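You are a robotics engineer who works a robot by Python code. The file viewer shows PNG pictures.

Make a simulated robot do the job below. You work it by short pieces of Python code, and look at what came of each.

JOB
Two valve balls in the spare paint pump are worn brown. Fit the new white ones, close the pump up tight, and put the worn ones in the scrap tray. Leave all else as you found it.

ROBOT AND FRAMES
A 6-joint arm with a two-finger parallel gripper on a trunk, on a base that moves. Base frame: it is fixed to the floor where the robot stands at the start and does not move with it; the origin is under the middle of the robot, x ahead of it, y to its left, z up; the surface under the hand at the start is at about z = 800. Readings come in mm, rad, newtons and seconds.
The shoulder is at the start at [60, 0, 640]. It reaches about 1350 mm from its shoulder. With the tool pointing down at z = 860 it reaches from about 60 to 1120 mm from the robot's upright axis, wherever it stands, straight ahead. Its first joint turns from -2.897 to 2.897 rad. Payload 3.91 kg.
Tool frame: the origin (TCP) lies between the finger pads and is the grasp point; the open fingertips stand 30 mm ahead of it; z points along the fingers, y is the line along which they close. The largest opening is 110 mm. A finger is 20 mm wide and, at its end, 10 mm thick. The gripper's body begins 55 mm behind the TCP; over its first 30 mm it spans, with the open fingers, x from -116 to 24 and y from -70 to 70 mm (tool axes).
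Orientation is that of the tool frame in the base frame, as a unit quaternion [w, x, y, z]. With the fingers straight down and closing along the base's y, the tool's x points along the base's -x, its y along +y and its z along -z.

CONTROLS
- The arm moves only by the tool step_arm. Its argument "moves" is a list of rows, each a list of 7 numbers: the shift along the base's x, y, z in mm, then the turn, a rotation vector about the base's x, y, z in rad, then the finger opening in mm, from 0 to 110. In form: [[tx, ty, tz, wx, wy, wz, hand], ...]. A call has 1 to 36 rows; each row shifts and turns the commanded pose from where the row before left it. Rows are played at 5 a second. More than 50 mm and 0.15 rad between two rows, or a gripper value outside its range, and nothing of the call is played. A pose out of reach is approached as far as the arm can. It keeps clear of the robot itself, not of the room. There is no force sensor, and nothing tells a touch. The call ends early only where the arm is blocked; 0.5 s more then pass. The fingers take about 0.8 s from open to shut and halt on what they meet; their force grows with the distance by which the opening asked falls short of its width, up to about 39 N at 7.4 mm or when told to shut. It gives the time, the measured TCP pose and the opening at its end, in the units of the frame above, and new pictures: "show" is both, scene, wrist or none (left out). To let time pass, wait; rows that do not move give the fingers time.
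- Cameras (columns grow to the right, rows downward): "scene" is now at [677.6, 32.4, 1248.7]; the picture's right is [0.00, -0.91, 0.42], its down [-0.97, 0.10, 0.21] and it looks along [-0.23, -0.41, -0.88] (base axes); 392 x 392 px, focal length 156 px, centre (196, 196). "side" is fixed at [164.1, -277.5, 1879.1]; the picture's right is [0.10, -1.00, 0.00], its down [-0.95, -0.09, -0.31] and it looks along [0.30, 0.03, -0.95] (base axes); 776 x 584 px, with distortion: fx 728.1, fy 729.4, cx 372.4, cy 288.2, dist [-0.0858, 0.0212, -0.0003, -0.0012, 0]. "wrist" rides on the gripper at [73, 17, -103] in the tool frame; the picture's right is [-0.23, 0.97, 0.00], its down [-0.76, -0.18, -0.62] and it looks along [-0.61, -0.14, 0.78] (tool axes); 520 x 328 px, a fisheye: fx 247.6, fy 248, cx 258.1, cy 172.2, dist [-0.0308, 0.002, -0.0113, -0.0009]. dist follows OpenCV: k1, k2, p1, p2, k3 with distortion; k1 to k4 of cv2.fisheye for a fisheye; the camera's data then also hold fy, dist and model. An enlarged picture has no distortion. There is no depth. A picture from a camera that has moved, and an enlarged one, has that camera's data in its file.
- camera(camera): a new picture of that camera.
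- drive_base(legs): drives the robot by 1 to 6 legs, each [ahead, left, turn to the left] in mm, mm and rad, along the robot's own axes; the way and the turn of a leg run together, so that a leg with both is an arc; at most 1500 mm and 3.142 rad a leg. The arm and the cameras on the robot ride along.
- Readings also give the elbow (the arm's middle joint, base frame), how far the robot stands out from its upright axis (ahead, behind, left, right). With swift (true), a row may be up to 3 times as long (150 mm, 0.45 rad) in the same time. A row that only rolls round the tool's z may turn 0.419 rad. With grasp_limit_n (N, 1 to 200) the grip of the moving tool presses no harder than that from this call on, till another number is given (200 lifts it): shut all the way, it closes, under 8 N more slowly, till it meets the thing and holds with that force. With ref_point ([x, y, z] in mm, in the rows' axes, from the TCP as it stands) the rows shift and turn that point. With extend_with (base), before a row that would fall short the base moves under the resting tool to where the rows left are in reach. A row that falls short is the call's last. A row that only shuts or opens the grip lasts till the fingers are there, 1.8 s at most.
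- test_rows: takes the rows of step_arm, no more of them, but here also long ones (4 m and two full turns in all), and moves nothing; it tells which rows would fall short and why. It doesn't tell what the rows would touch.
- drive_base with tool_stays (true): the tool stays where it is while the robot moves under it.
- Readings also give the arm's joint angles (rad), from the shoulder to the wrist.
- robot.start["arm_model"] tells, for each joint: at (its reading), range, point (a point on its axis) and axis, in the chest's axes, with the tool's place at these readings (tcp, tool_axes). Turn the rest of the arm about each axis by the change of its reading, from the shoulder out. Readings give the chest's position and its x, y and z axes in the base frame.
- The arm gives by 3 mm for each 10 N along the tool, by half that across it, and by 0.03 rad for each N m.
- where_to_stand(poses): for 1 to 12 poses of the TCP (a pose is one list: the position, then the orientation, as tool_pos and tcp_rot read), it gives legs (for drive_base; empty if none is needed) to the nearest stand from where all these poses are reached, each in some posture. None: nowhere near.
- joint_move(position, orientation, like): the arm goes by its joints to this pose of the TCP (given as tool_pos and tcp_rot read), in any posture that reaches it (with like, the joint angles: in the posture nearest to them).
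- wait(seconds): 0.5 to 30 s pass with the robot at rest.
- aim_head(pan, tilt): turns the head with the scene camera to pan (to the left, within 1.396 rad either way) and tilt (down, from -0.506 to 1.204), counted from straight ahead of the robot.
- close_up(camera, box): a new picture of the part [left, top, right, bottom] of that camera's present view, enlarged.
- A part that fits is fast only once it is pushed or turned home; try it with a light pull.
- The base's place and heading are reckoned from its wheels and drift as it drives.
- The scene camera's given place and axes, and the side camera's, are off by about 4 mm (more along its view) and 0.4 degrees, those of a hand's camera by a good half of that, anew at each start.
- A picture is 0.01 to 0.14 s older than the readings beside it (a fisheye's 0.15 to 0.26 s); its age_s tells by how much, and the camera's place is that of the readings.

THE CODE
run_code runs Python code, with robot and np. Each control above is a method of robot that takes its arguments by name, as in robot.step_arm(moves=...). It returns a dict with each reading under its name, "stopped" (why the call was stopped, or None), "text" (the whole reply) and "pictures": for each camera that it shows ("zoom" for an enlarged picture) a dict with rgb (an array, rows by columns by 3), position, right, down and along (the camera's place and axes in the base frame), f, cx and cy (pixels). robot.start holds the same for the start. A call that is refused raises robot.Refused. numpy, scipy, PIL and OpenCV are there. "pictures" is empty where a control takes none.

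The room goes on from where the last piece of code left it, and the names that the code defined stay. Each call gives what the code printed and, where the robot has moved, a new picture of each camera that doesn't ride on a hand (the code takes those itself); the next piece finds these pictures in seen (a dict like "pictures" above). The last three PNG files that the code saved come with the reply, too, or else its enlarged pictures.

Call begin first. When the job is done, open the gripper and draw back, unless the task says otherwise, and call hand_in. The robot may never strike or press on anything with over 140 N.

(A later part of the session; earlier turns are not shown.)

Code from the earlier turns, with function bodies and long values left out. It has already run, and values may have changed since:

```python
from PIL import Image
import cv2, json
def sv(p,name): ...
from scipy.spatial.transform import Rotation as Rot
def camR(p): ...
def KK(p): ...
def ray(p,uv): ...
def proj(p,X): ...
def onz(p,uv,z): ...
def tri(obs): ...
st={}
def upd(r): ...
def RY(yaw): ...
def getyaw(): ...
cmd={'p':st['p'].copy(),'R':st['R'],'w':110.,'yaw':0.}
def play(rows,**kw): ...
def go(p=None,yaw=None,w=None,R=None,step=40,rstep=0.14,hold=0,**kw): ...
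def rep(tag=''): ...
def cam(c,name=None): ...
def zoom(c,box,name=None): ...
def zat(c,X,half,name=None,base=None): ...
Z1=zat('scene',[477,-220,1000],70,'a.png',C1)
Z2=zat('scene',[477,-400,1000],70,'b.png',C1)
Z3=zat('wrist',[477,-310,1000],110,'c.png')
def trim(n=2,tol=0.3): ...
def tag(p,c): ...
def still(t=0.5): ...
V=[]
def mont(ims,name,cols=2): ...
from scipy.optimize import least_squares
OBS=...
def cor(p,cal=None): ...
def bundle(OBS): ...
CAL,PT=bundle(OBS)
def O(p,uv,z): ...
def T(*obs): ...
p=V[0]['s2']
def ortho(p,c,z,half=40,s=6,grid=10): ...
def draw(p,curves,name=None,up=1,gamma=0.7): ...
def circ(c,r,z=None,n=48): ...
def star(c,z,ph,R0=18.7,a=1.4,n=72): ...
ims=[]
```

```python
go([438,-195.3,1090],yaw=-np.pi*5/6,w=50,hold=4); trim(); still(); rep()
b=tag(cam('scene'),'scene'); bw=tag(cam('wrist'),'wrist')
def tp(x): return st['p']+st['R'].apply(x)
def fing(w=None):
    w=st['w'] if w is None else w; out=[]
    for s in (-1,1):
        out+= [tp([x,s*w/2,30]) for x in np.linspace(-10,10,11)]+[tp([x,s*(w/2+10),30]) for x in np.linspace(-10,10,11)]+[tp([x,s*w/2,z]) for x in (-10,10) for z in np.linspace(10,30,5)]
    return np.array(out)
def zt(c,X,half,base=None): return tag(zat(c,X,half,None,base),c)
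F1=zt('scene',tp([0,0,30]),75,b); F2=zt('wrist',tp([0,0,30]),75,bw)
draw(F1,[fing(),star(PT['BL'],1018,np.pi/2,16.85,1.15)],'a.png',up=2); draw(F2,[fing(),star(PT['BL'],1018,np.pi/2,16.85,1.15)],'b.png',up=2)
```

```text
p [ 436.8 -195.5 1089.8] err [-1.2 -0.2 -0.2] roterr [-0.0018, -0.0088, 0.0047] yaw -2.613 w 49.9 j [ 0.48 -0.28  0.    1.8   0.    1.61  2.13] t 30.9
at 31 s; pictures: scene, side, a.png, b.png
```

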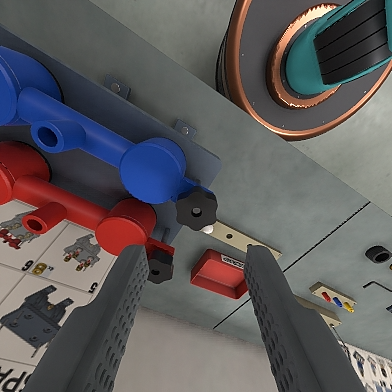

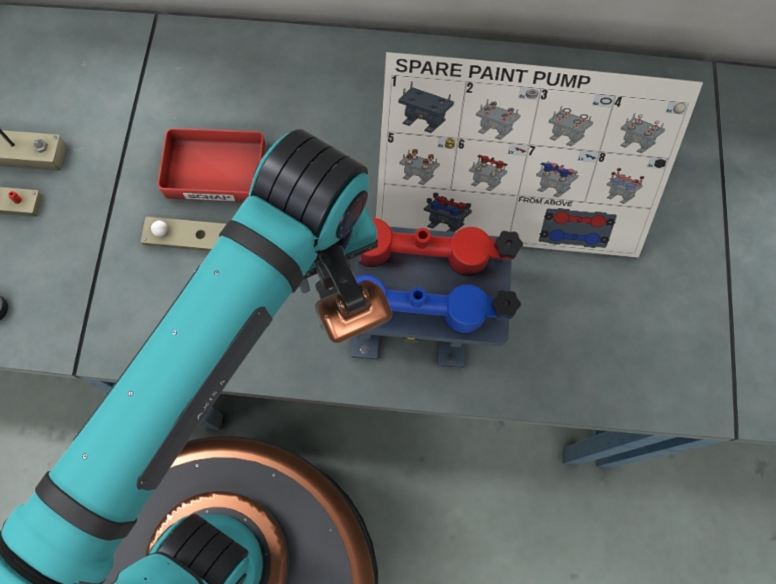

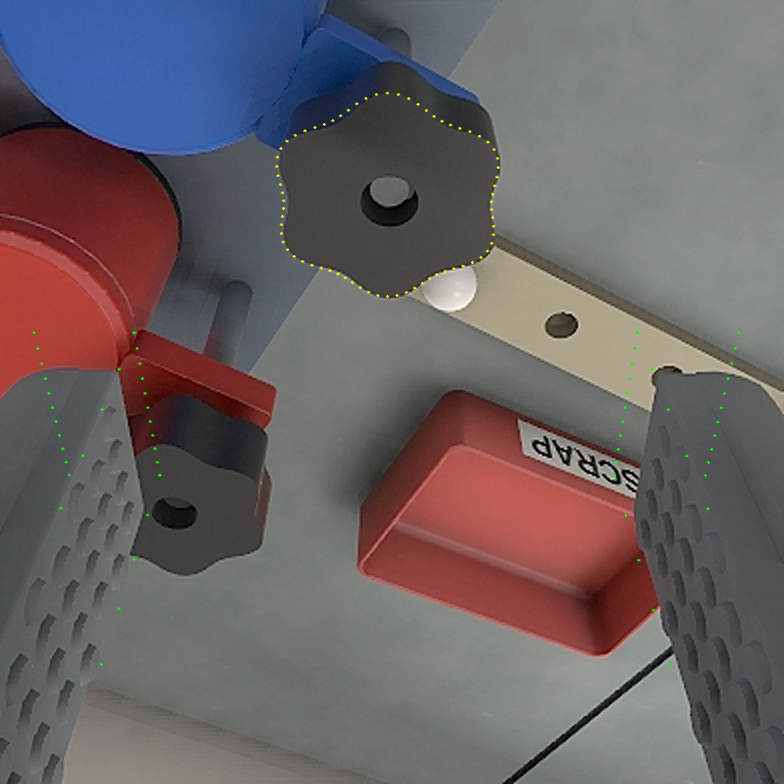

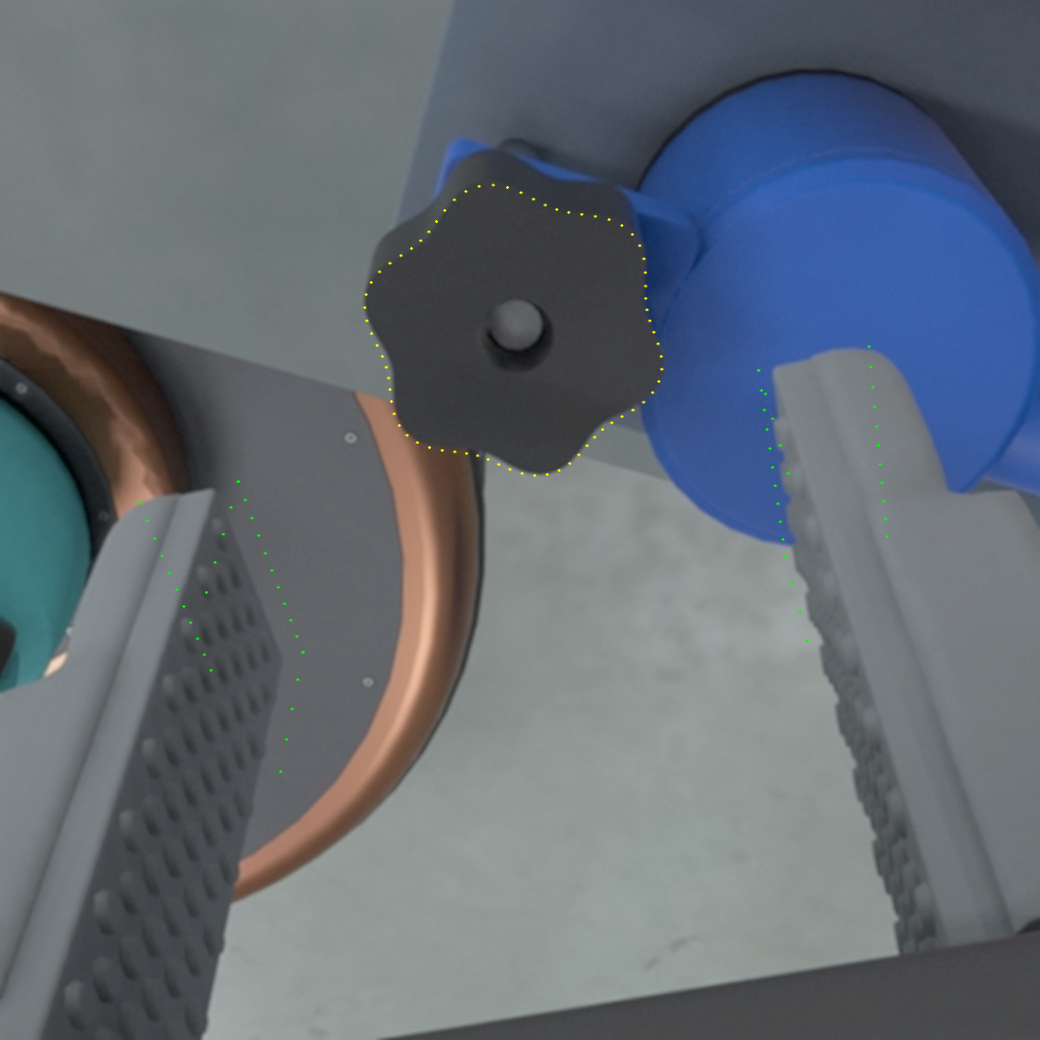

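```python
def totool(X): return st['R'].inv().apply(X-st['p'])
for a,c in [((214,489),(636,520)),((281,658),(657,375)),((773,370),(141,517))]:
    X,e=T((F2,np.array(a)/2),(F1,np.array(c)/2)); print(totool(X),e)
go(w=0,hold=2); 
go([438,-195.3,1056]); trim(); rep()
for k in range(12):
    go(cmd['p']-[0,0,1],hold=1); print(cmd['p'][2],st['p'],st['w'])
    if st['p'][2]-cmd['p'][2]>2.2: break
F1=zt('scene',tp([0,0,30]),75); F2=zt('wrist',tp([0,0,30]),75)
draw(F1,[fing(),star(PT['BL'],1018,np.pi/2,16.85,1.15)],'a.png',up=2); draw(F2,[fing(),star(PT['BL'],1018,np.pi/2,16.85,1.15)],'b.png',up=1)
go([438,-195.3,1060]); rep()
```

```text
[ 11.7  -26.3   25.84] [0.17 0.17]
[ -7.95 -26.15  26.36] [0.04 0.04]
[11.58 26.04 25.97] [0.08 0.08]
 p [ 439.  -195.4 1057. ] err [ 1.  -0.1  1. ] roterr [-0.0009, -0.0044, -0.0036] yaw -2.622 w 0.0 j [ 0.48 -0.29  0.    1.87  0.    1.56  2.14] t 34.1
1055.0 [ 437.6 -196.8 1054.8] 0.0
1054.0 [ 438.5 -196.  1054. ] 0.0
1053.0 [ 437.9 -196.2 1054.4] 0.0
1052.0 [ 437.  -196.  1052.4] 0.0
1051.0 [ 437.  -196.  1052.3] 0.0
1050.0 [ 438.4 -196.4 1051.8] 0.0
1049.0 [ 437.7 -195.4 1050.1] 0.0
1048.0 [ 438.  -197.  1048.4] 0.0
1047.0 [ 437.8 -195.4 1048.4] 0.0
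1046.0 [ 437.  -194.7 1046.7] 0.0
1045.0 [ 437.5 -196.2 1045.3] 0.0
1044.0 [ 437.4 -196.2 1044.8] 0.0
 p [ 435.9 -196.6 1060.9] err [-2.1 -1.3  0.9] roterr [-0.0009, -0.0044, -0.0036] yaw -2.622 w 0.0 j [ 0.48 -0.29  0.    1.86  0.    1.56  2.14] t 41.4
at 41 s; pictures: scene, side, a.png, b.png
```

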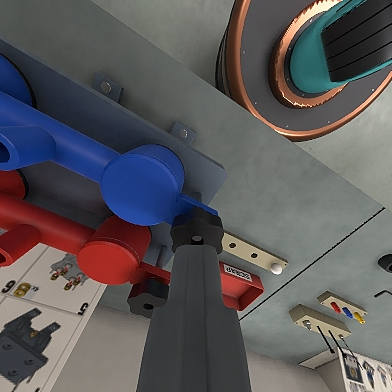

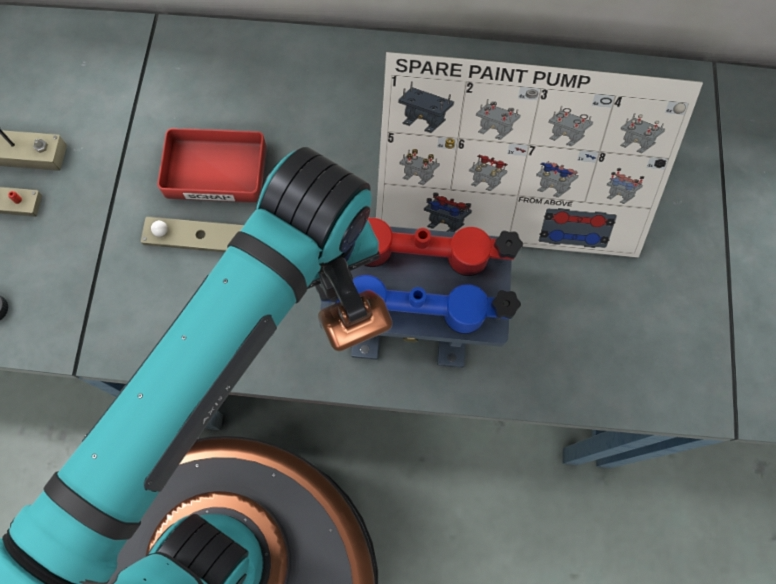

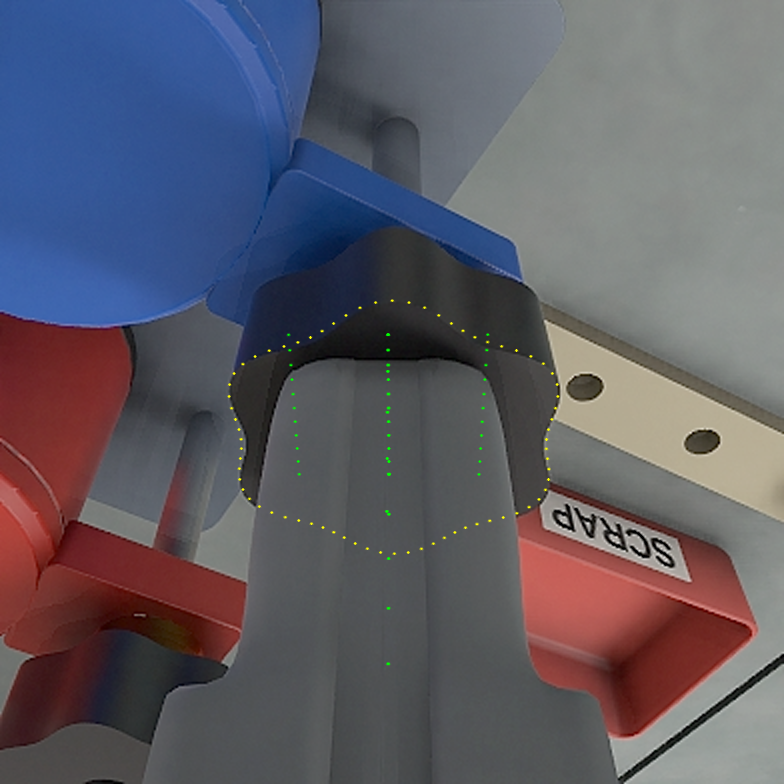

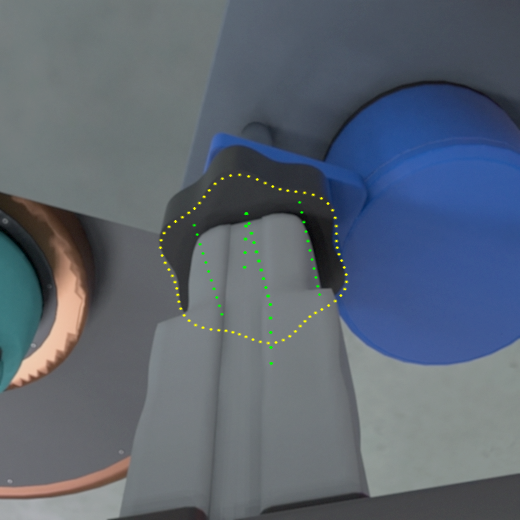

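```python
CAL['scene'][2]+=4; CAL['wrist'][2]+=4
KN={'BL':np.array([438.1,-195.3,1014.]),'RL':np.array([518.3,-195.5,1014.]),'BR':np.array([437.8,-416.3,1014.]),'RR':np.array([518.0,-416.3,1014.])}
def shift(d):  # re-zero the commanded pose without changing my nominal target
    return play([list(d)+[0]*(6-len(d))+[cmd['w']],[0]*6+[cmd['w']]])
shift([0.3,0.8,-0.8,0.001,0.004,0.003])
go(w=50,hold=2); go([438.1,-195.3,1031],step=15,hold=1); rep()
def look(names=('a.png','b.png'),X=None,half=75,curves=[],up=(2,1.5)):
    X=tp([0,0,25]) if X is None else X
    a=zt('scene',X,half); b=zt('wrist',X,half)
    if names:
        draw(a,curves,names[0],up=up[0]); draw(b,curves,names[1],up=up[1])
    return a,b
F1,F2=look(curves=[star(KN['BL'],1014,np.pi/2,16.85,1.15)])
```

```text
p [ 437.1 -195.8 1032.1] err [-1.  -0.5  1.1] roterr [0.0091, 0.0045, -0.0036] yaw -2.622 w 49.8 j [ 0.48 -0.29  0.    1.92  0.01  1.52  2.14] t 44.0
at 44 s; pictures: scene, side, a.png, b.png
```

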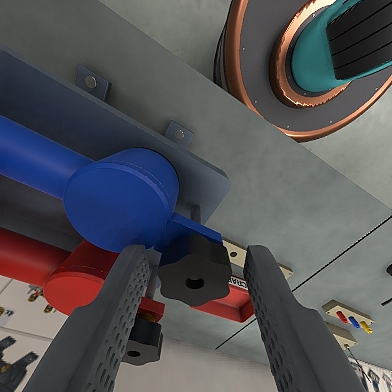

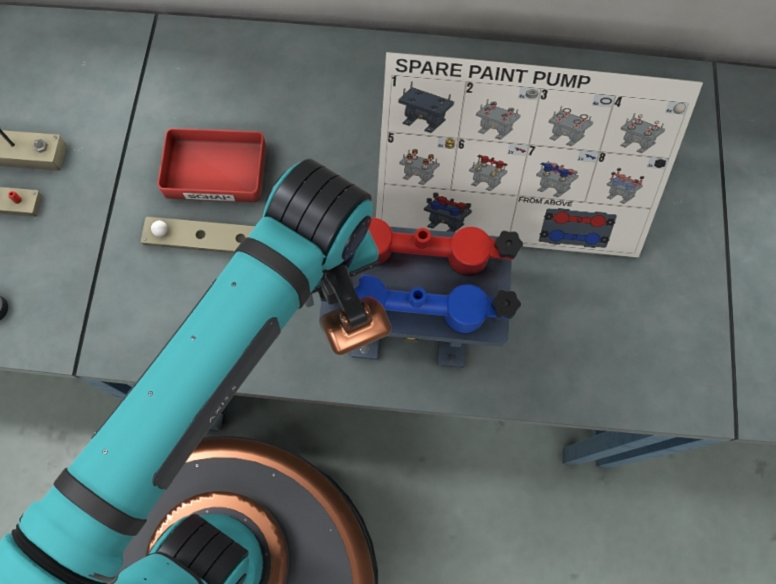

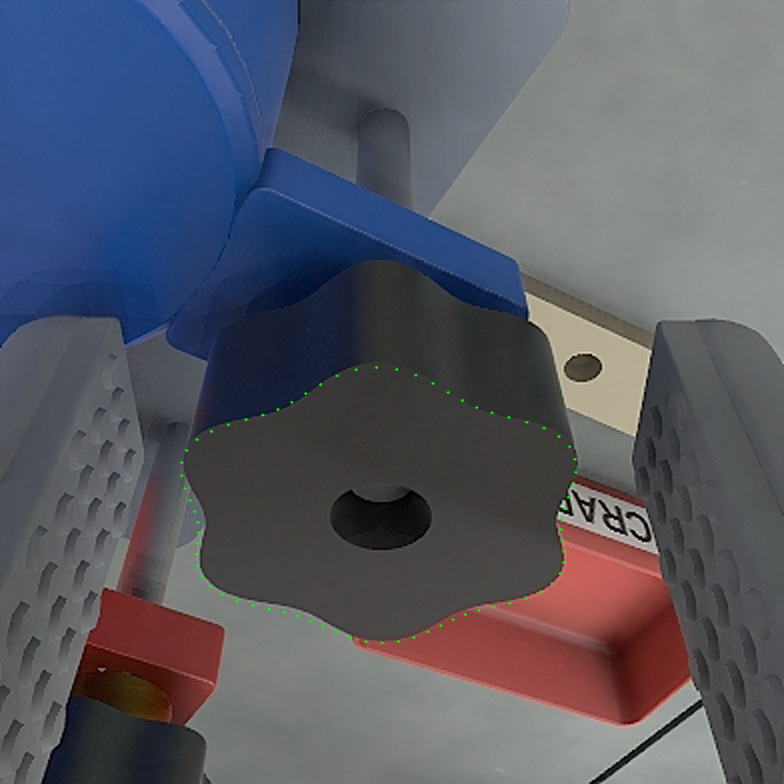

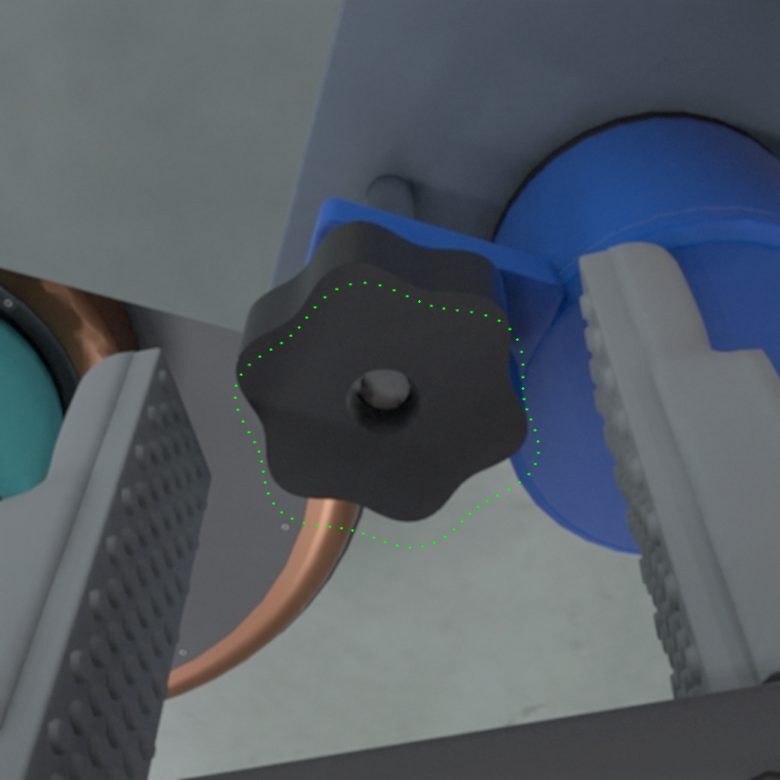

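```python
def look(names=('a.png','b.png'),X=None,half=75,curves=[],up=(2,1.5)):
    still(0.5)
    X=tp([0,0,25]) if X is None else X
    a=zt('scene',X,half); b=zt('wrist',X,half)
    if names:
        draw(a,curves,names[0],up=up[0]); draw(b,curves,names[1],up=up[1])
    return a,b
def grip(w,**kw):
    cmd['w']=float(w); return play([[0]*6+[w]],**kw)
a0,b0=look(None)
draw(b0,[star(KN['BL'],1014,np.pi/2,16.85,1.15)],'c.png')
grip(0); still(); rep('gripped')
for k in range(4):
    go(yaw=cmd['yaw']+np.pi/12,rstep=0.14); rep()
F1,F2=look(curves=[star(KN['BL'],1014,np.pi/2,16.85,1.15)])
```

```text
gripped p [ 438.2 -195.9 1031.1] err [ 0.1 -0.6  0.1] roterr [0.0077, 0.0021, -0.0036] yaw -2.622 w 35.1 j [ 0.48 -0.29  0.    1.91  0.01  1.52  2.14] t 45.9
 p [ 438.3 -195.9 1031.1] err [ 0.2 -0.6  0.1] roterr [0.0066, 0.0049, -0.0058] yaw -2.362 w 35.1 j [ 0.48 -0.29  0.    1.91  0.    1.52  1.88] t 46.9
 p [ 438.3 -195.9 1031.2] err [ 0.2 -0.6  0.2] roterr [0.0059, 0.0057, -0.0017] yaw -2.096 w 35.1 j [ 0.48 -0.29  0.    1.91  0.    1.52  1.62] t 47.8
 p [ 438.3 -195.8 1031.2] err [ 0.2 -0.5  0.2] roterr [0.0023, 0.0068, -0.0064] yaw -1.839 w 35.1 j [ 0.48 -0.29  0.    1.91  0.    1.52  1.36] t 48.7
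 p [ 438.3 -195.8 1031.3] err [ 0.2 -0.5  0.3] roterr [0.0014, 0.0071, -0.0028] yaw -1.574 w 35.1 j [ 0.48 -0.29  0.    1.91 -0.    1.52  1.1 ] t 49.7
at 50 s; pictures: scene, side, c.png, a.png, b.png
```

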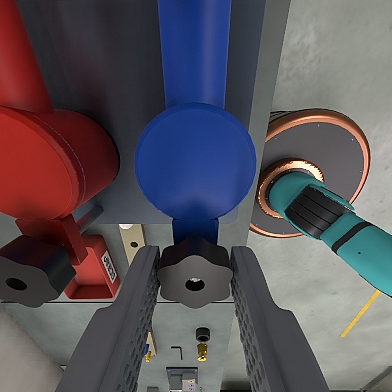

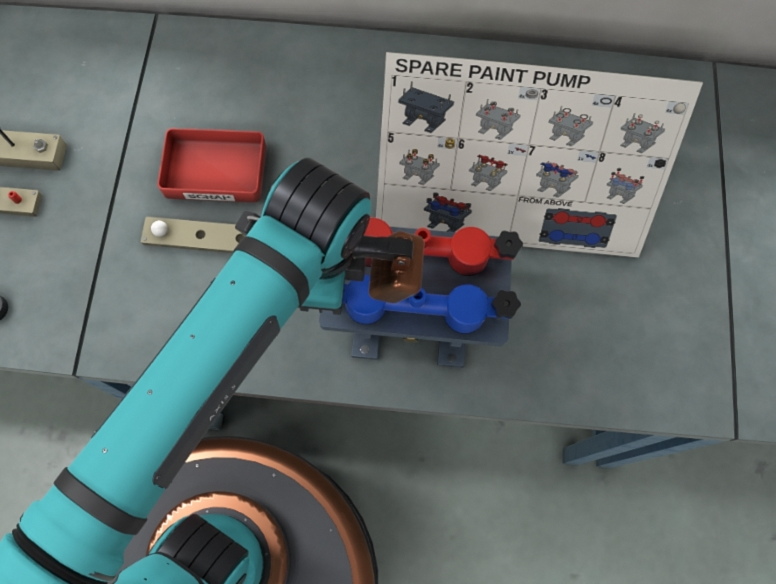

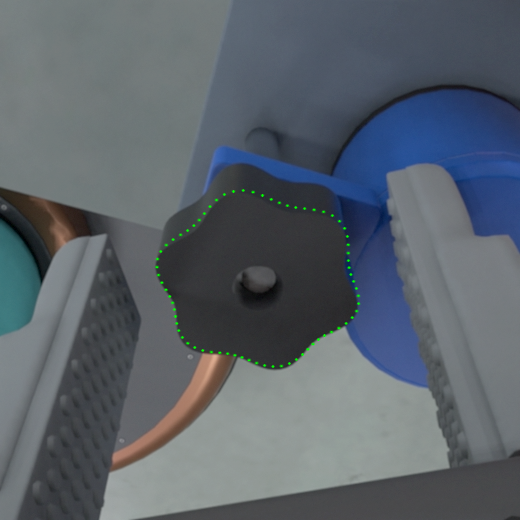

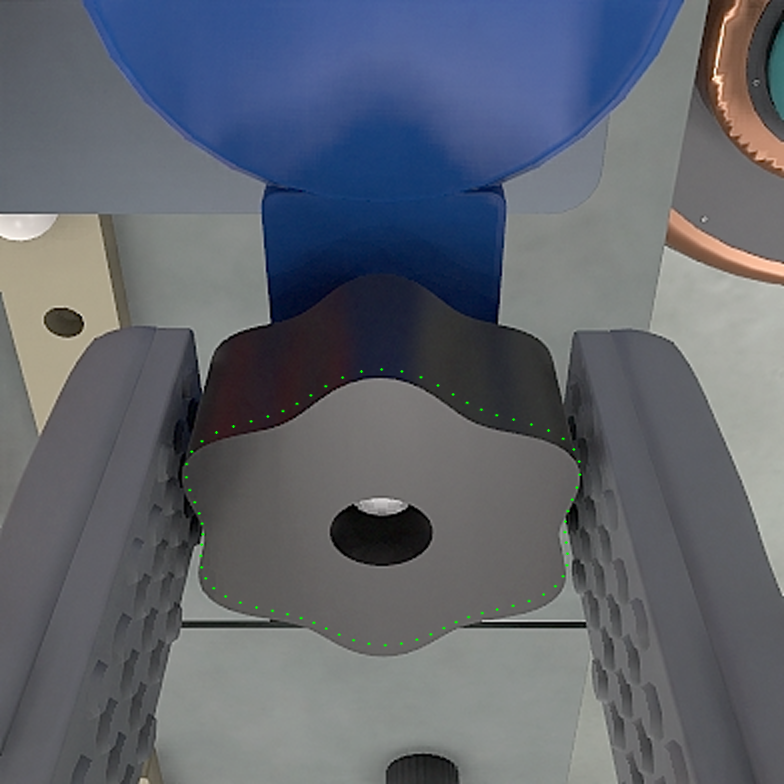

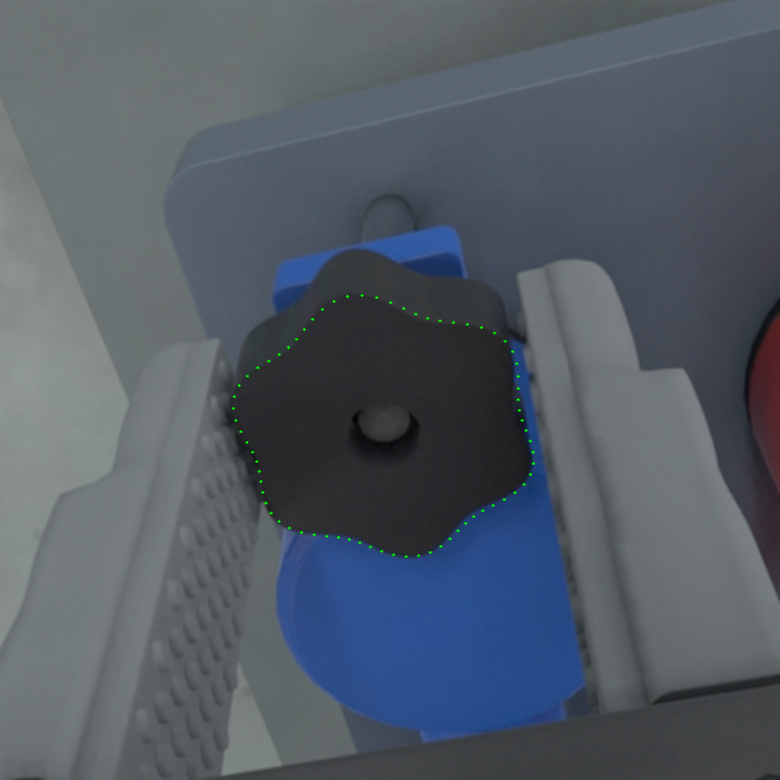

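```python
go(yaw=cmd['yaw']+np.pi/6,rstep=0.14); rep()
F1,F2=look(curves=[star(KN['BL'],1014,np.pi/2,16.85,1.15)])
```

```text
p [ 438.2 -195.7 1031.3] err [ 0.1 -0.4  0.3] roterr [-0.0015, 0.0055, -0.0045] yaw -1.052 w 35.1 j [ 0.48 -0.29  0.    1.91 -0.01  1.52  0.57] t 51.7
at 52 s; pictures: scene, side, a.png, b.png
```

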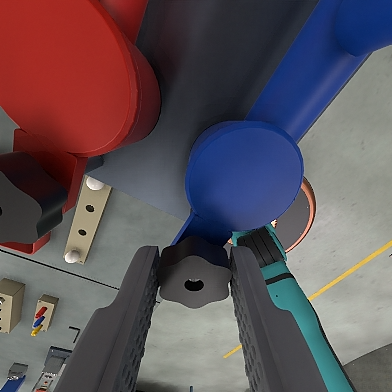

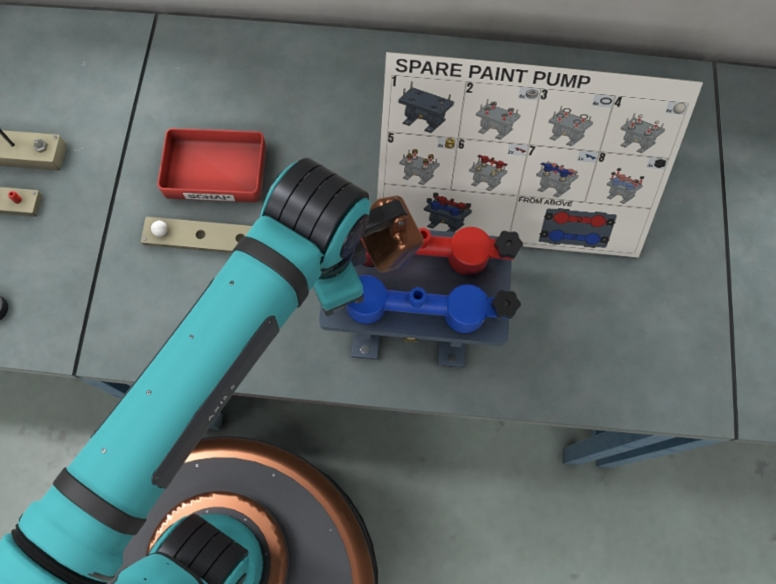

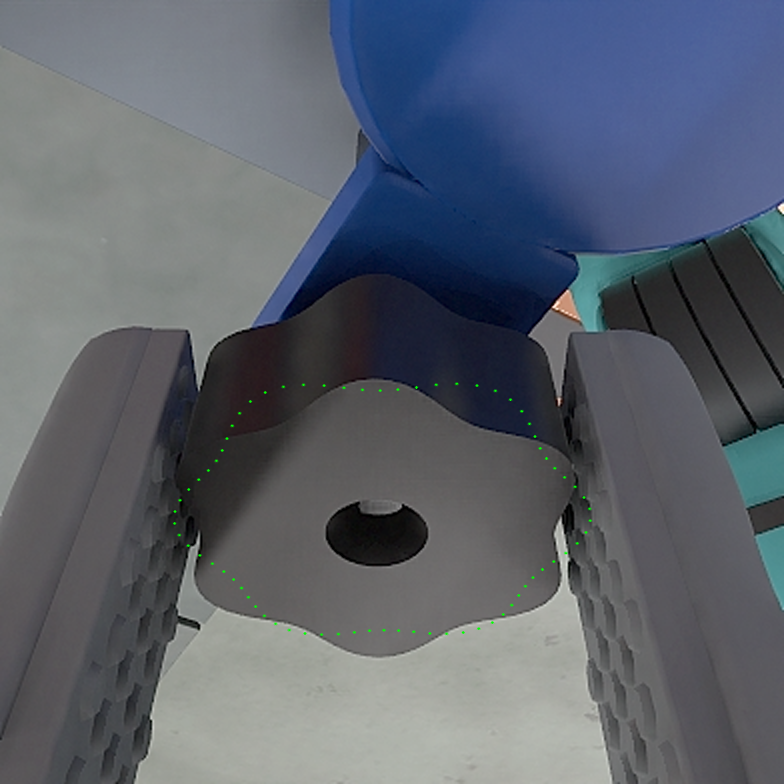

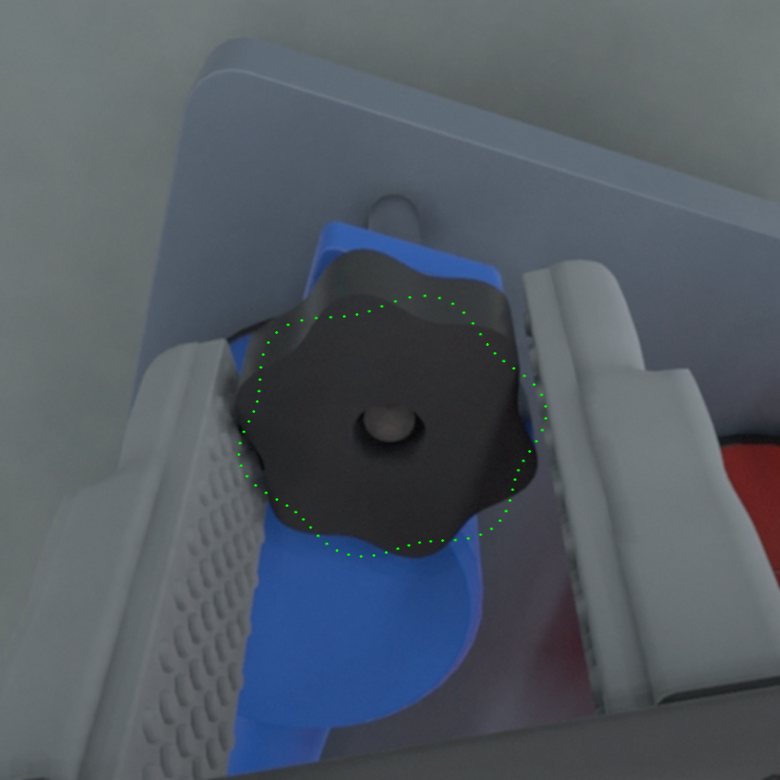

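```python
from scipy.ndimage import map_coordinates, gaussian_filter
from scipy.optimize import minimize
def gradmaps(p,sig):
    im=np.log(p['rgb'].astype(float)+12)
    gx=np.stack([gaussian_filter(im[...,c],sig,order=(0,1)) for c in range(3)]); gy=np.stack([gaussian_filter(im[...,c],sig,order=(1,0)) for c in range(3)])
    return gx*sig,gy*sig
def edgescore(p,G,curve,cap=0.08,closed=True):
    u=proj(p,curve)-0.5; t=(np.roll(u,-1,0)-np.roll(u,1,0)) if closed else np.gradient(u,axis=0); t/=np.linalg.norm(t,axis=1)[:,None]+1e-9
    s=0
    for c in range(3):
        gx=map_coordinates(G[0][c],[u[:,1],u[:,0]],order=1,mode='constant'); gy=map_coordinates(G[1][c],[u[:,1],u[:,0]],order=1,mode='constant')
        s=s+(gx*t[:,1]-gy*t[:,0])**2
    s=np.sqrt(s/3); return np.mean(s/(s+cap))
def fitmodel(ps,model,x0,steps,sigs=(6,3,1.5),starts=None):
    ps=[cor(p) for p in ps]; x0=np.array(x0,float); steps=np.array(steps,float)
    cands=[x0] if starts is None else [x0+np.array(s) for s in starts]
    for si,sig in enumerate(sigs):
        Gs=[gradmaps(p,sig) for p in ps]
        def f(x): return -np.mean([np.sum([w*edgescore(p,G,c) for c,w in model(x)]) for p,G in zip(ps,Gs)])
        out=[]
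        for x in cands:
            r=minimize(f,x,method='Nelder-Mead',options=dict(initial_simplex=np.vstack([x,x+np.diag(steps*sig/sigs[0])]),xatol=0.02,fatol=1e-4,maxfev=300)); out.append((r.fun,r.x))
        out.sort(key=lambda a:a[0]); cands=[o[1] for o in out[:(3 if si<len(sigs)-2 else 2)]]
    return out[0][1],-out[0][0]
def knobmodel(x): return [(star(x[:2],x[2],x[3]/20,16.85,1.15,96),0.75),(circ(x[:3],4.4,n=24),0.25)]
def fitknob(ps,X,ph,starts=None):
    x,s=fitmodel(ps,knobmodel,[X[0],X[1],X[2],ph*20],[1.5,1.5,2,2],starts=starts); x[3]/=20; return x,s
print(fitknob([a0,b0],KN['BL'],np.pi/2)); print(fitknob([F1,F2],KN['BL'],cmd['yaw']))
go(cmd['p']+[0,0,1.5],yaw=np.pi/2,rstep=0.14); rep()
grip(48); F1,F2=look(None); rep()
x,s=fitknob([F1,F2],KN['BL']+[0,0,2],cmd['yaw']); print(x,s)
draw(F1,[star(x,x[2],x[3],16.85,1.15),circ(x,4.4)],'a.png',up=2);draw(F2,[star(x,x[2],x[3],16.85,1.15),circ(x,4.4)],'b.png',up=1.5);
```

```text
(array([ 438.02, -195.29, 1014.55,    1.57]), np.float64(0.5901763362763491))
(array([ 437.96, -194.43, 1014.57,   -1.05]), np.float64(0.5541638108006738))
 p [ 438.  -196.4 1031.5] err [-0.1 -1.1 -1. ] roterr [-0.0, -0.0057, -0.0014] yaw 1.569 w 35.1 j [ 0.48 -0.29  0.    1.92  0.    1.51 -2.05] t 56.5
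 p [ 438.2 -195.3 1034.1] err [0.1 0.  1.6] roterr [-0.0, -0.0057, 0.0] yaw 1.571 w 47.8 j [ 0.48 -0.29  0.    1.91  0.    1.51 -2.05] t 57.6
[ 439.02 -196.01 1014.46    1.57] 0.4248965915823313
at 58 s; pictures: scene, side, a.png, b.png
```

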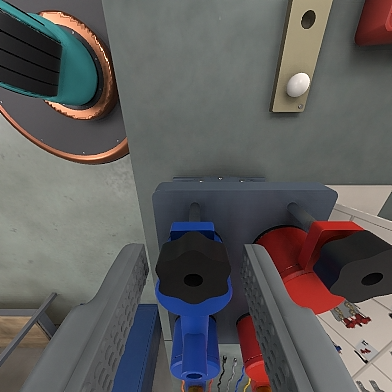

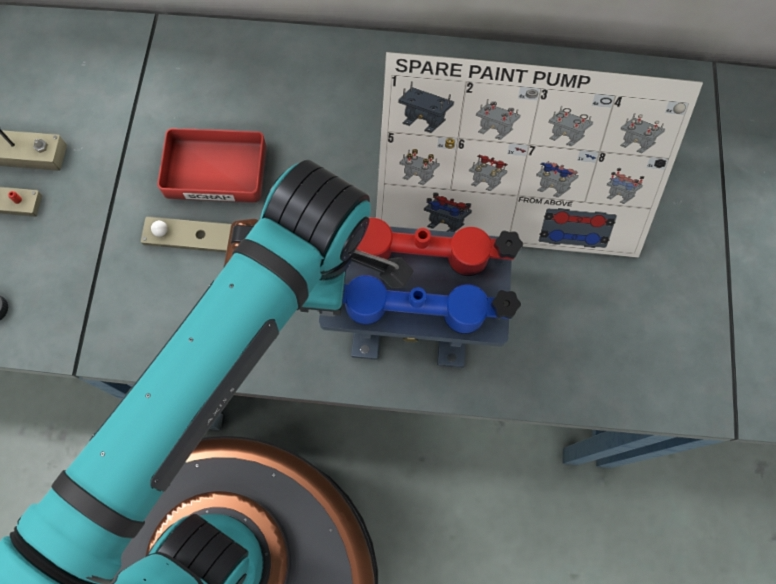

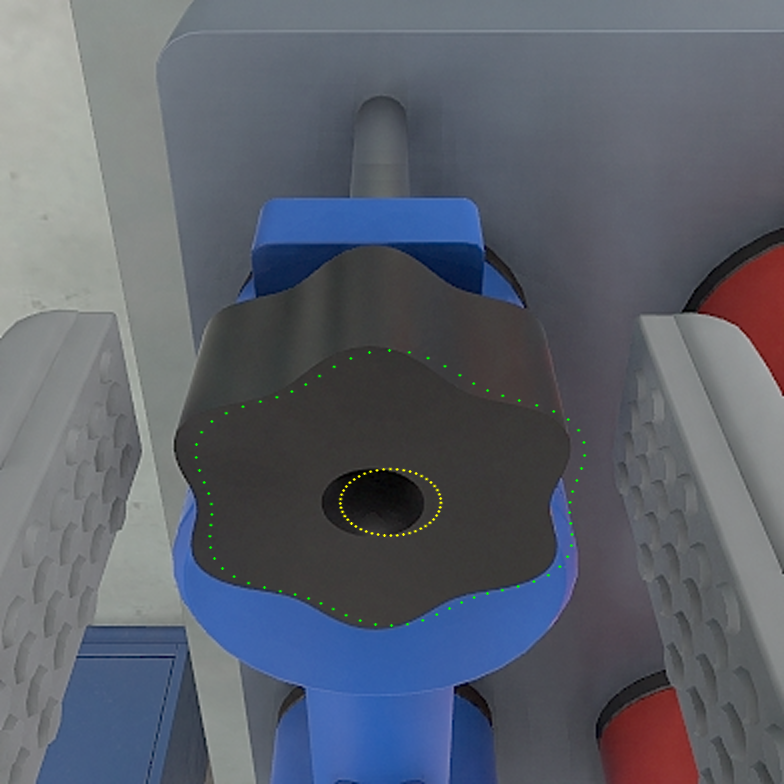

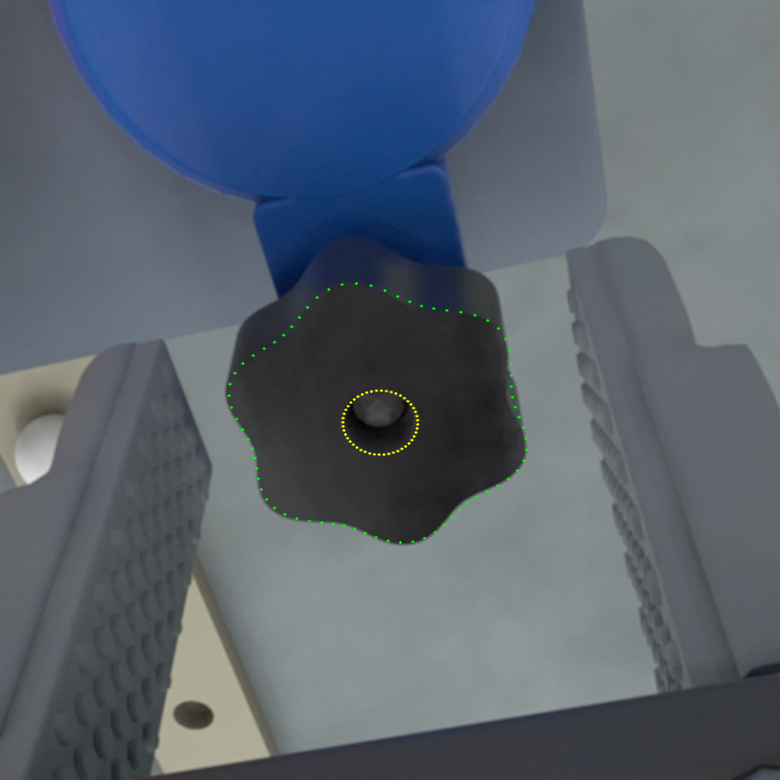

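```python
def ext(p): return p['tR'].inv().apply(p['position']-p['tp']), np.round((p['tR'].inv()*Rot.from_matrix(camR(p))).as_rotvec(),4).tolist()
for p in [V[0]['s'],V[1]['s'],V[2]['s'],V[3]['s'],a0,F1,V[0]['w'],V[1]['w'],V[2]['w'],V[3]['w'],b0,F2]: print(*ext(p))
print(fitknob([F1],KN['BL']+[0,0,1],cmd['yaw']),fitknob([F2],KN['BL']+[0,0,1],cmd['yaw']))
print(F1['f'],F1['cx'],F1['cy'],a0['f'],a0['cx'],a0['cy'])
r=robot.wait(seconds=1); print(r['text'])
```

```text
[-68.43   0.63 -37.04] [-0.3528, 0.3529, -1.5426]
[-67.95   0.36 -37.39] [-0.3523, 0.3505, -1.5405]
[-66.9   -1.01 -37.4 ] [-0.3538, 0.3524, -1.5415]
[-67.25   0.37 -36.77] [-0.356, 0.3521, -1.5401]
[-67.09   0.09 -36.14] [-0.3537, 0.3517, -1.542]
[-67.1   0.2 -35.8] [-0.3547, 0.3533, -1.541]
[  72.46   18.86 -103.67] [-0.4768, -0.6038, 1.7215]
[  73.12   17.44 -103.92] [-0.4783, -0.605, 1.7247]
[  73.1    16.   -104.95] [-0.4778, -0.6024, 1.724]
[  72.88   18.05 -102.91] [-0.4784, -0.5993, 1.7247]
[  72.98   17.02 -102.58] [-0.4794, -0.6044, 1.7234]
[  74.1    17.12 -103.2 ] [-0.4761, -0.6032, 1.7257]
(array([ 437.49, -195.36, 1014.96,    1.57]), np.float64(0.6411150837884686)) (array([ 439.46, -195.63, 1013.71,    1.57]), np.float64(0.5880383325000661))
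407.6 193.4 31.4 407.6 196.0 31.4
t: 58.6
tool_pos: [438.2, -195.3, 1034.0]
tcp_rot: [-0.002, 0.707, -0.707, 0.002]
width: 47.8
joint angles: [0.48, -0.291, 0.0, 1.913, 0.002, 1.511, -2.051]
elbow: [-53.3, 57.9, 1222.8]
robot x, y, heading: [1.8, -0.2, 0.002]
stands out: [494.0, 305.0, 305.0, 305.0]
chest position: [61.3, -0.1, 639.6]
chest axes: [[1.0, 0.0, -0.0015], [0.0, 1.0, 0.0003], [0.0015, -0.0003, 1.0]]
head pan, tilt: [0.002, 0.45]
at 59 s; pictures: scene, side
```

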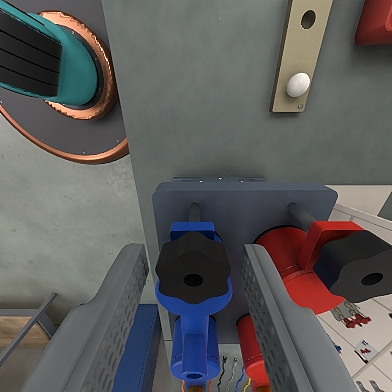

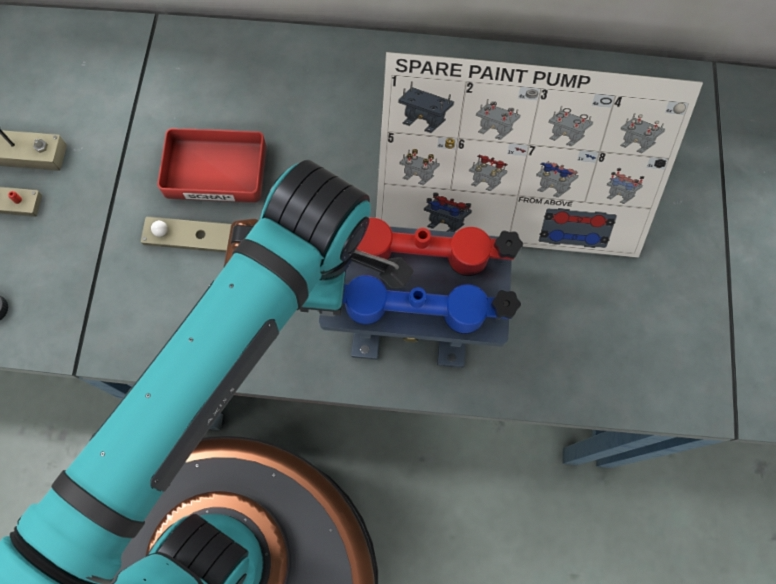

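```python
pairs=[(v['sb'],v['wb']) for v in V]+[(Z1,Z3),(a0,b0),(F1,F2)]
RAW={}
for i,c in enumerate(('scene','wrist')):
    t=np.mean([ext(p[i])[0] for p in pairs],0); R=Rot.from_rotvec(np.array([ext(p[i])[1] for p in pairs])).mean(); RAW[c]=(t,R); print(c,t,R.as_rotvec())
def fuse(*ps):
    Rs=[ps[0]['tR']]+[Rot.from_matrix(camR(p))*RAW[p['cam']][1].inv() for p in ps]
    R=Rot.concatenate(Rs).mean()
    t=np.mean([ps[0]['tp']]+[p['position']-R.apply(RAW[p['cam']][0]) for p in ps],0)
    return t,R
def cor(p,cal=None,pose=None):
    if p.get('cam') not in ('scene','wrist') or (p.get('cor') and pose is None): return p
    c=(cal or CAL)[p['cam']]; q=dict(p); t,R=pose or p.get('pose') or (p['tp'],p['tR'])
    q['position']=t+R.apply(RAW[p['cam']][0]+c[:3])
    M=(R*Rot.from_rotvec(c[3:])*RAW[p['cam']][1]).as_matrix()
    q['right'],q['down'],q['along']=M.T; q['cor']=True
    return q
TOOL=(np.zeros(3),Rot.identity())
for v in V:
    ps=fuse(v['sb'],v['wb'])
    for k in v: v[k]['pose']=ps
ps=fuse(Z1,Z3)
for z in (Z1,Z2,Z3): z['pose']=ps
for a,b in ((a0,b0),(F1,F2)): a['pose']=b['pose']=fuse(a,b)
# finger tip corners picked in the a0/b0 pair and the F1/F2 pair (tool frame)
FO=[(F1,np.array([111,313])/2,(-10,1)),(F1,np.array([141,463])/2,(10,1)),(F1,np.array([641,315])/2,(-10,-1)),(F1,np.array([614,463])/2,(10,-1)),
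    (F2,np.array([162,340])/1.5,(10,-1)),(F2,np.array([212,467])/1.5,(-10,-1)),(F2,np.array([567,251])/1.5,(10,1))]
def bundle2(OBS):
    names=sorted(set(o[0] for o in OBS)); poses=[]
    for o in OBS:
        if not any(o[1]['pose'] is q for q in poses): poses.append(o[1]['pose'])
    idx=[[o[1]['pose'] is q for q in poses].index(True) for o in OBS]
    X0=[tri([(cor(o[1]),o[2]) for o in OBS if o[0]==n])[0] for n in names]; nn=len(names)
    def f(x):
        cal={'scene':x[:6],'wrist':x[6:12]}; res=[]; D=x[16+3*nn:].reshape(-1,6); fx,fy,fw,fh=x[12:16]
        for (n,p,uv),k in zip(OBS,idx):
            X=x[16+3*names.index(n):][:3]; o,d=ray(cor(p,cal,(poses[k][0]+D[k,:3],Rot.from_rotvec(D[k,3:])*poses[k][1])),uv); e=(X-o)-d*((X-o)@d); res+=list(e/(0.05+0.001*np.linalg.norm(X-o)))
        for p,uv,(a,s) in FO:
            X=np.array([fx+a*fh/10,fy+s*fw,30]); o,d=ray(cor(p,cal,TOOL),uv); e=(X-o)-d*((X-o)@d); res+=list(e/0.25)
        res+=list(x[:3]/5)+list(x[3:6]/0.007)+list(x[6:9]/2.5)+list(x[9:12]/0.004)+list((D/[.35,.35,.35,.002,.002,.002]).ravel())+[fx/2,fy/2,(fw-24.5)/2,(fh-10)/0.5]
        return np.array(res)
    x0=np.r_[CAL['scene'],CAL['wrist'],0,0,25,10,np.ravel(X0),np.zeros(6*len(poses))]
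    s=least_squares(f,x0,x_scale=np.r_[[1,1,1,.005,.005,.005]*2,np.ones(4+3*nn),[1,1,1,.005,.005,.005]*len(poses)])
    sd=np.sqrt(np.diag(np.linalg.inv(s.jac.T@s.jac)))
    print('cal',np.round(s.x[:16],4).tolist(),'\nsd',np.round(sd[:16],4).tolist())
    for i,n in enumerate(names): print(n,s.x[16+3*i:19+3*i],sd[16+3*i:19+3*i])
    print(np.linalg.norm(s.fun[:3*(len(OBS)+len(FO))].reshape(-1,3),axis=1)); print(s.x[16+3*nn:].reshape(-1,6)*[1,1,1,1e3,1e3,1e3])
    return {'scene':s.x[:6],'wrist':s.x[6:12]},{n:s.x[16+3*i:19+3*i] for i,n in enumerate(names)}
OBS2=OBS+[('BL',a0,(381/2,518/2)),('BL',b0,(257,287)),('BL2',F1,(373/2,502/2)),('BL2',F2,(380/1.5,421/1.5))]
CAL,PT=bundle2(OBS2)
print(fitknob([a0,b0],KN['BL'],np.pi/2),fitknob([F1,F2],KN['BL'],np.pi/2))
```

```text
scene [-67.49   0.15 -36.85] [-0.35  0.35 -1.54]
wrist [  73.21   17.44 -103.53] [-0.48 -0.6   1.72]
cal [2.8414, -1.6345, 7.7778, -0.0078, -0.0013, 0.0049, -2.0711, -0.2619, 2.8925, -0.0008, -0.0011, -0.0032, 0.3621, 0.3276, 24.8981, 9.9396] 
sd [0.5196, 0.354, 0.3697, 0.0021, 0.0028, 0.0029, 0.669, 0.4583, 0.6679, 0.0021, 0.0027, 0.0027, 0.2405, 0.2128, 0.171, 0.1329]
BL [ 438.08 -195.34 1014.58] [0.19 0.19 0.29]
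BL2 [ 438.   -195.87 1015.77] [0.42 0.45 0.42]
BR [ 438.1  -414.89 1016.16] [0.68 0.91 1.4 ]
RL [ 517.98 -195.45 1015.  ] [0.42 0.29 0.34]
RR [ 516.95 -414.32 1017.21] [0.88 1.03 1.77]
pB [ 438.02 -305.33 1014.86] [0.43 0.38 1.24]
pR [ 517.93 -305.41 1015.03] [0.64 0.43 1.6 ]
[0.86 1.51 0.6  1.29 0.51 0.89 0.12 0.32 1.26 2.77 1.04 0.41 1.44 1.57 0.59 0.57 0.69 0.72 0.83 0.83 0.23 1.05 1.14 0.31 0.66 0.83 0.44 0.58 0.83
 0.41 0.59 1.48 1.25 0.71 0.84 1.19 1.72 1.47]
[[ 0.37 -0.23 -0.28 -0.62 -0.07 -0.71]
 [-0.27  0.13  0.2   0.36  0.73  0.4 ]
 [-0.27  0.18 -0.33  0.39 -0.11 -0.22]
 [ 0.11 -0.15  0.35 -0.33 -0.09 -0.06]
 [-0.08  0.04  0.11  0.67  0.1   0.9 ]
 [ 0.13  0.04 -0.04  0.02 -0.07 -0.  ]
 [-0.   -0.   -0.    0.    0.   -0.  ]]
(array([ 438.04, -195.01, 1015.13,    1.56]), np.float64(0.5016175142558998)) (array([ 438.06, -195.84, 1015.91,    1.57]), np.float64(0.5761246983642807))
at 59 s; pictures: none, as the robot has not moved
```

```python
def look(names=('a.png','b.png'),X=None,half=75,curves=[],up=(2,1.5),wh=None):
    still(0.5)
    X=tp([0,0,25]) if X is None else X
    a=zt('scene',X,half); b=zt('wrist',X,wh or half); a['pose']=b['pose']=fuse(a,b)
    if names:
        draw(a,curves,names[0],up=up[0]); draw(b,curves,names[1],up=up[1])
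    return a,b
def intool(p): return cor(p,None,TOOL)
KN={'BL':np.array([438.0,-195.4,1014.8]),'RL':np.array([518.0,-195.4,1014.8]),'BR':np.array([438.0,-415.4,1014.8]),'RR':np.array([518.0,-415.4,1014.8])}
KS={k:dict(turn=0.,ph=np.pi/2) for k in KN}   # turn: rad unscrewed; ph: a yaw at which the flats face the fingers
KS['BL']['turn']=np.radians(240)
PITCH=1.4; GZ=16.5
def j1of(k): return np.arctan2(-KN[k][1],KN[k][0]-60)
def kz(k): return KN[k][2]+KS[k]['turn']/2/np.pi*PITCH
def kp(k,dz=0): return np.array([KN[k][0],KN[k][1],kz(k)+GZ+dz])
def ustroke(k):
    lo=-j1of(k)-2.8; hi=lo+np.radians(300)+0.05
    y0=lo+((KS[k]['ph']-lo)%(np.pi/3))
    go(kp(k),yaw=y0,w=46,rstep=0.14 if np.linalg.norm(kp(k)-cmd['p'])>1e-6 else 0.4,hold=1)
    grip(0); w0=st['w']; z0=st['p'][2]
    KS[k]['turn']+=hi-y0; KS[k]['ph']=hi
    r=go(yaw=hi,rstep=0.3); 
    if r['stopped']: return 'stop'
    z1=st['p'][2]; w1=st['w']
    go(kp(k,4),hold=1); z2=st['p'][2]
    print(k,'turns %.2f'%(KS[k]['turn']/2/np.pi),'w',w0,w1,'z',z0,z1,z2,'nominal %.1f'%kp(k)[2],'xy',st['p'][:2],'t',st['t'])
    if z2-z1>3.2: return 'free?'
    go(kp(k)); grip(46)
    return None
go(kp('BL'))
for i in range(2):
    res=ustroke('BL')
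    if res: break
print(res)
F1,F2=look(); print(fitknob([F1,F2],[*KN['BL'][:2],kz('BL')],cmd['yaw']))
```

```text
BL turns 1.40 w 34.8 34.8 z 1033.3 1034.7 1034.7 nominal 1033.3 xy [ 438.7 -195.3] t 66.9
BL turns 2.24 w 34.5 34.5 z 1034.8 1035.9 1035.9 nominal 1034.4 xy [ 438.5 -194.8] t 76.6
None
(array([ 437.63, -195.02, 1017.71,    2.01]), np.float64(0.5815366392181424))
at 78 s; pictures: scene, side, a.png, b.png
```

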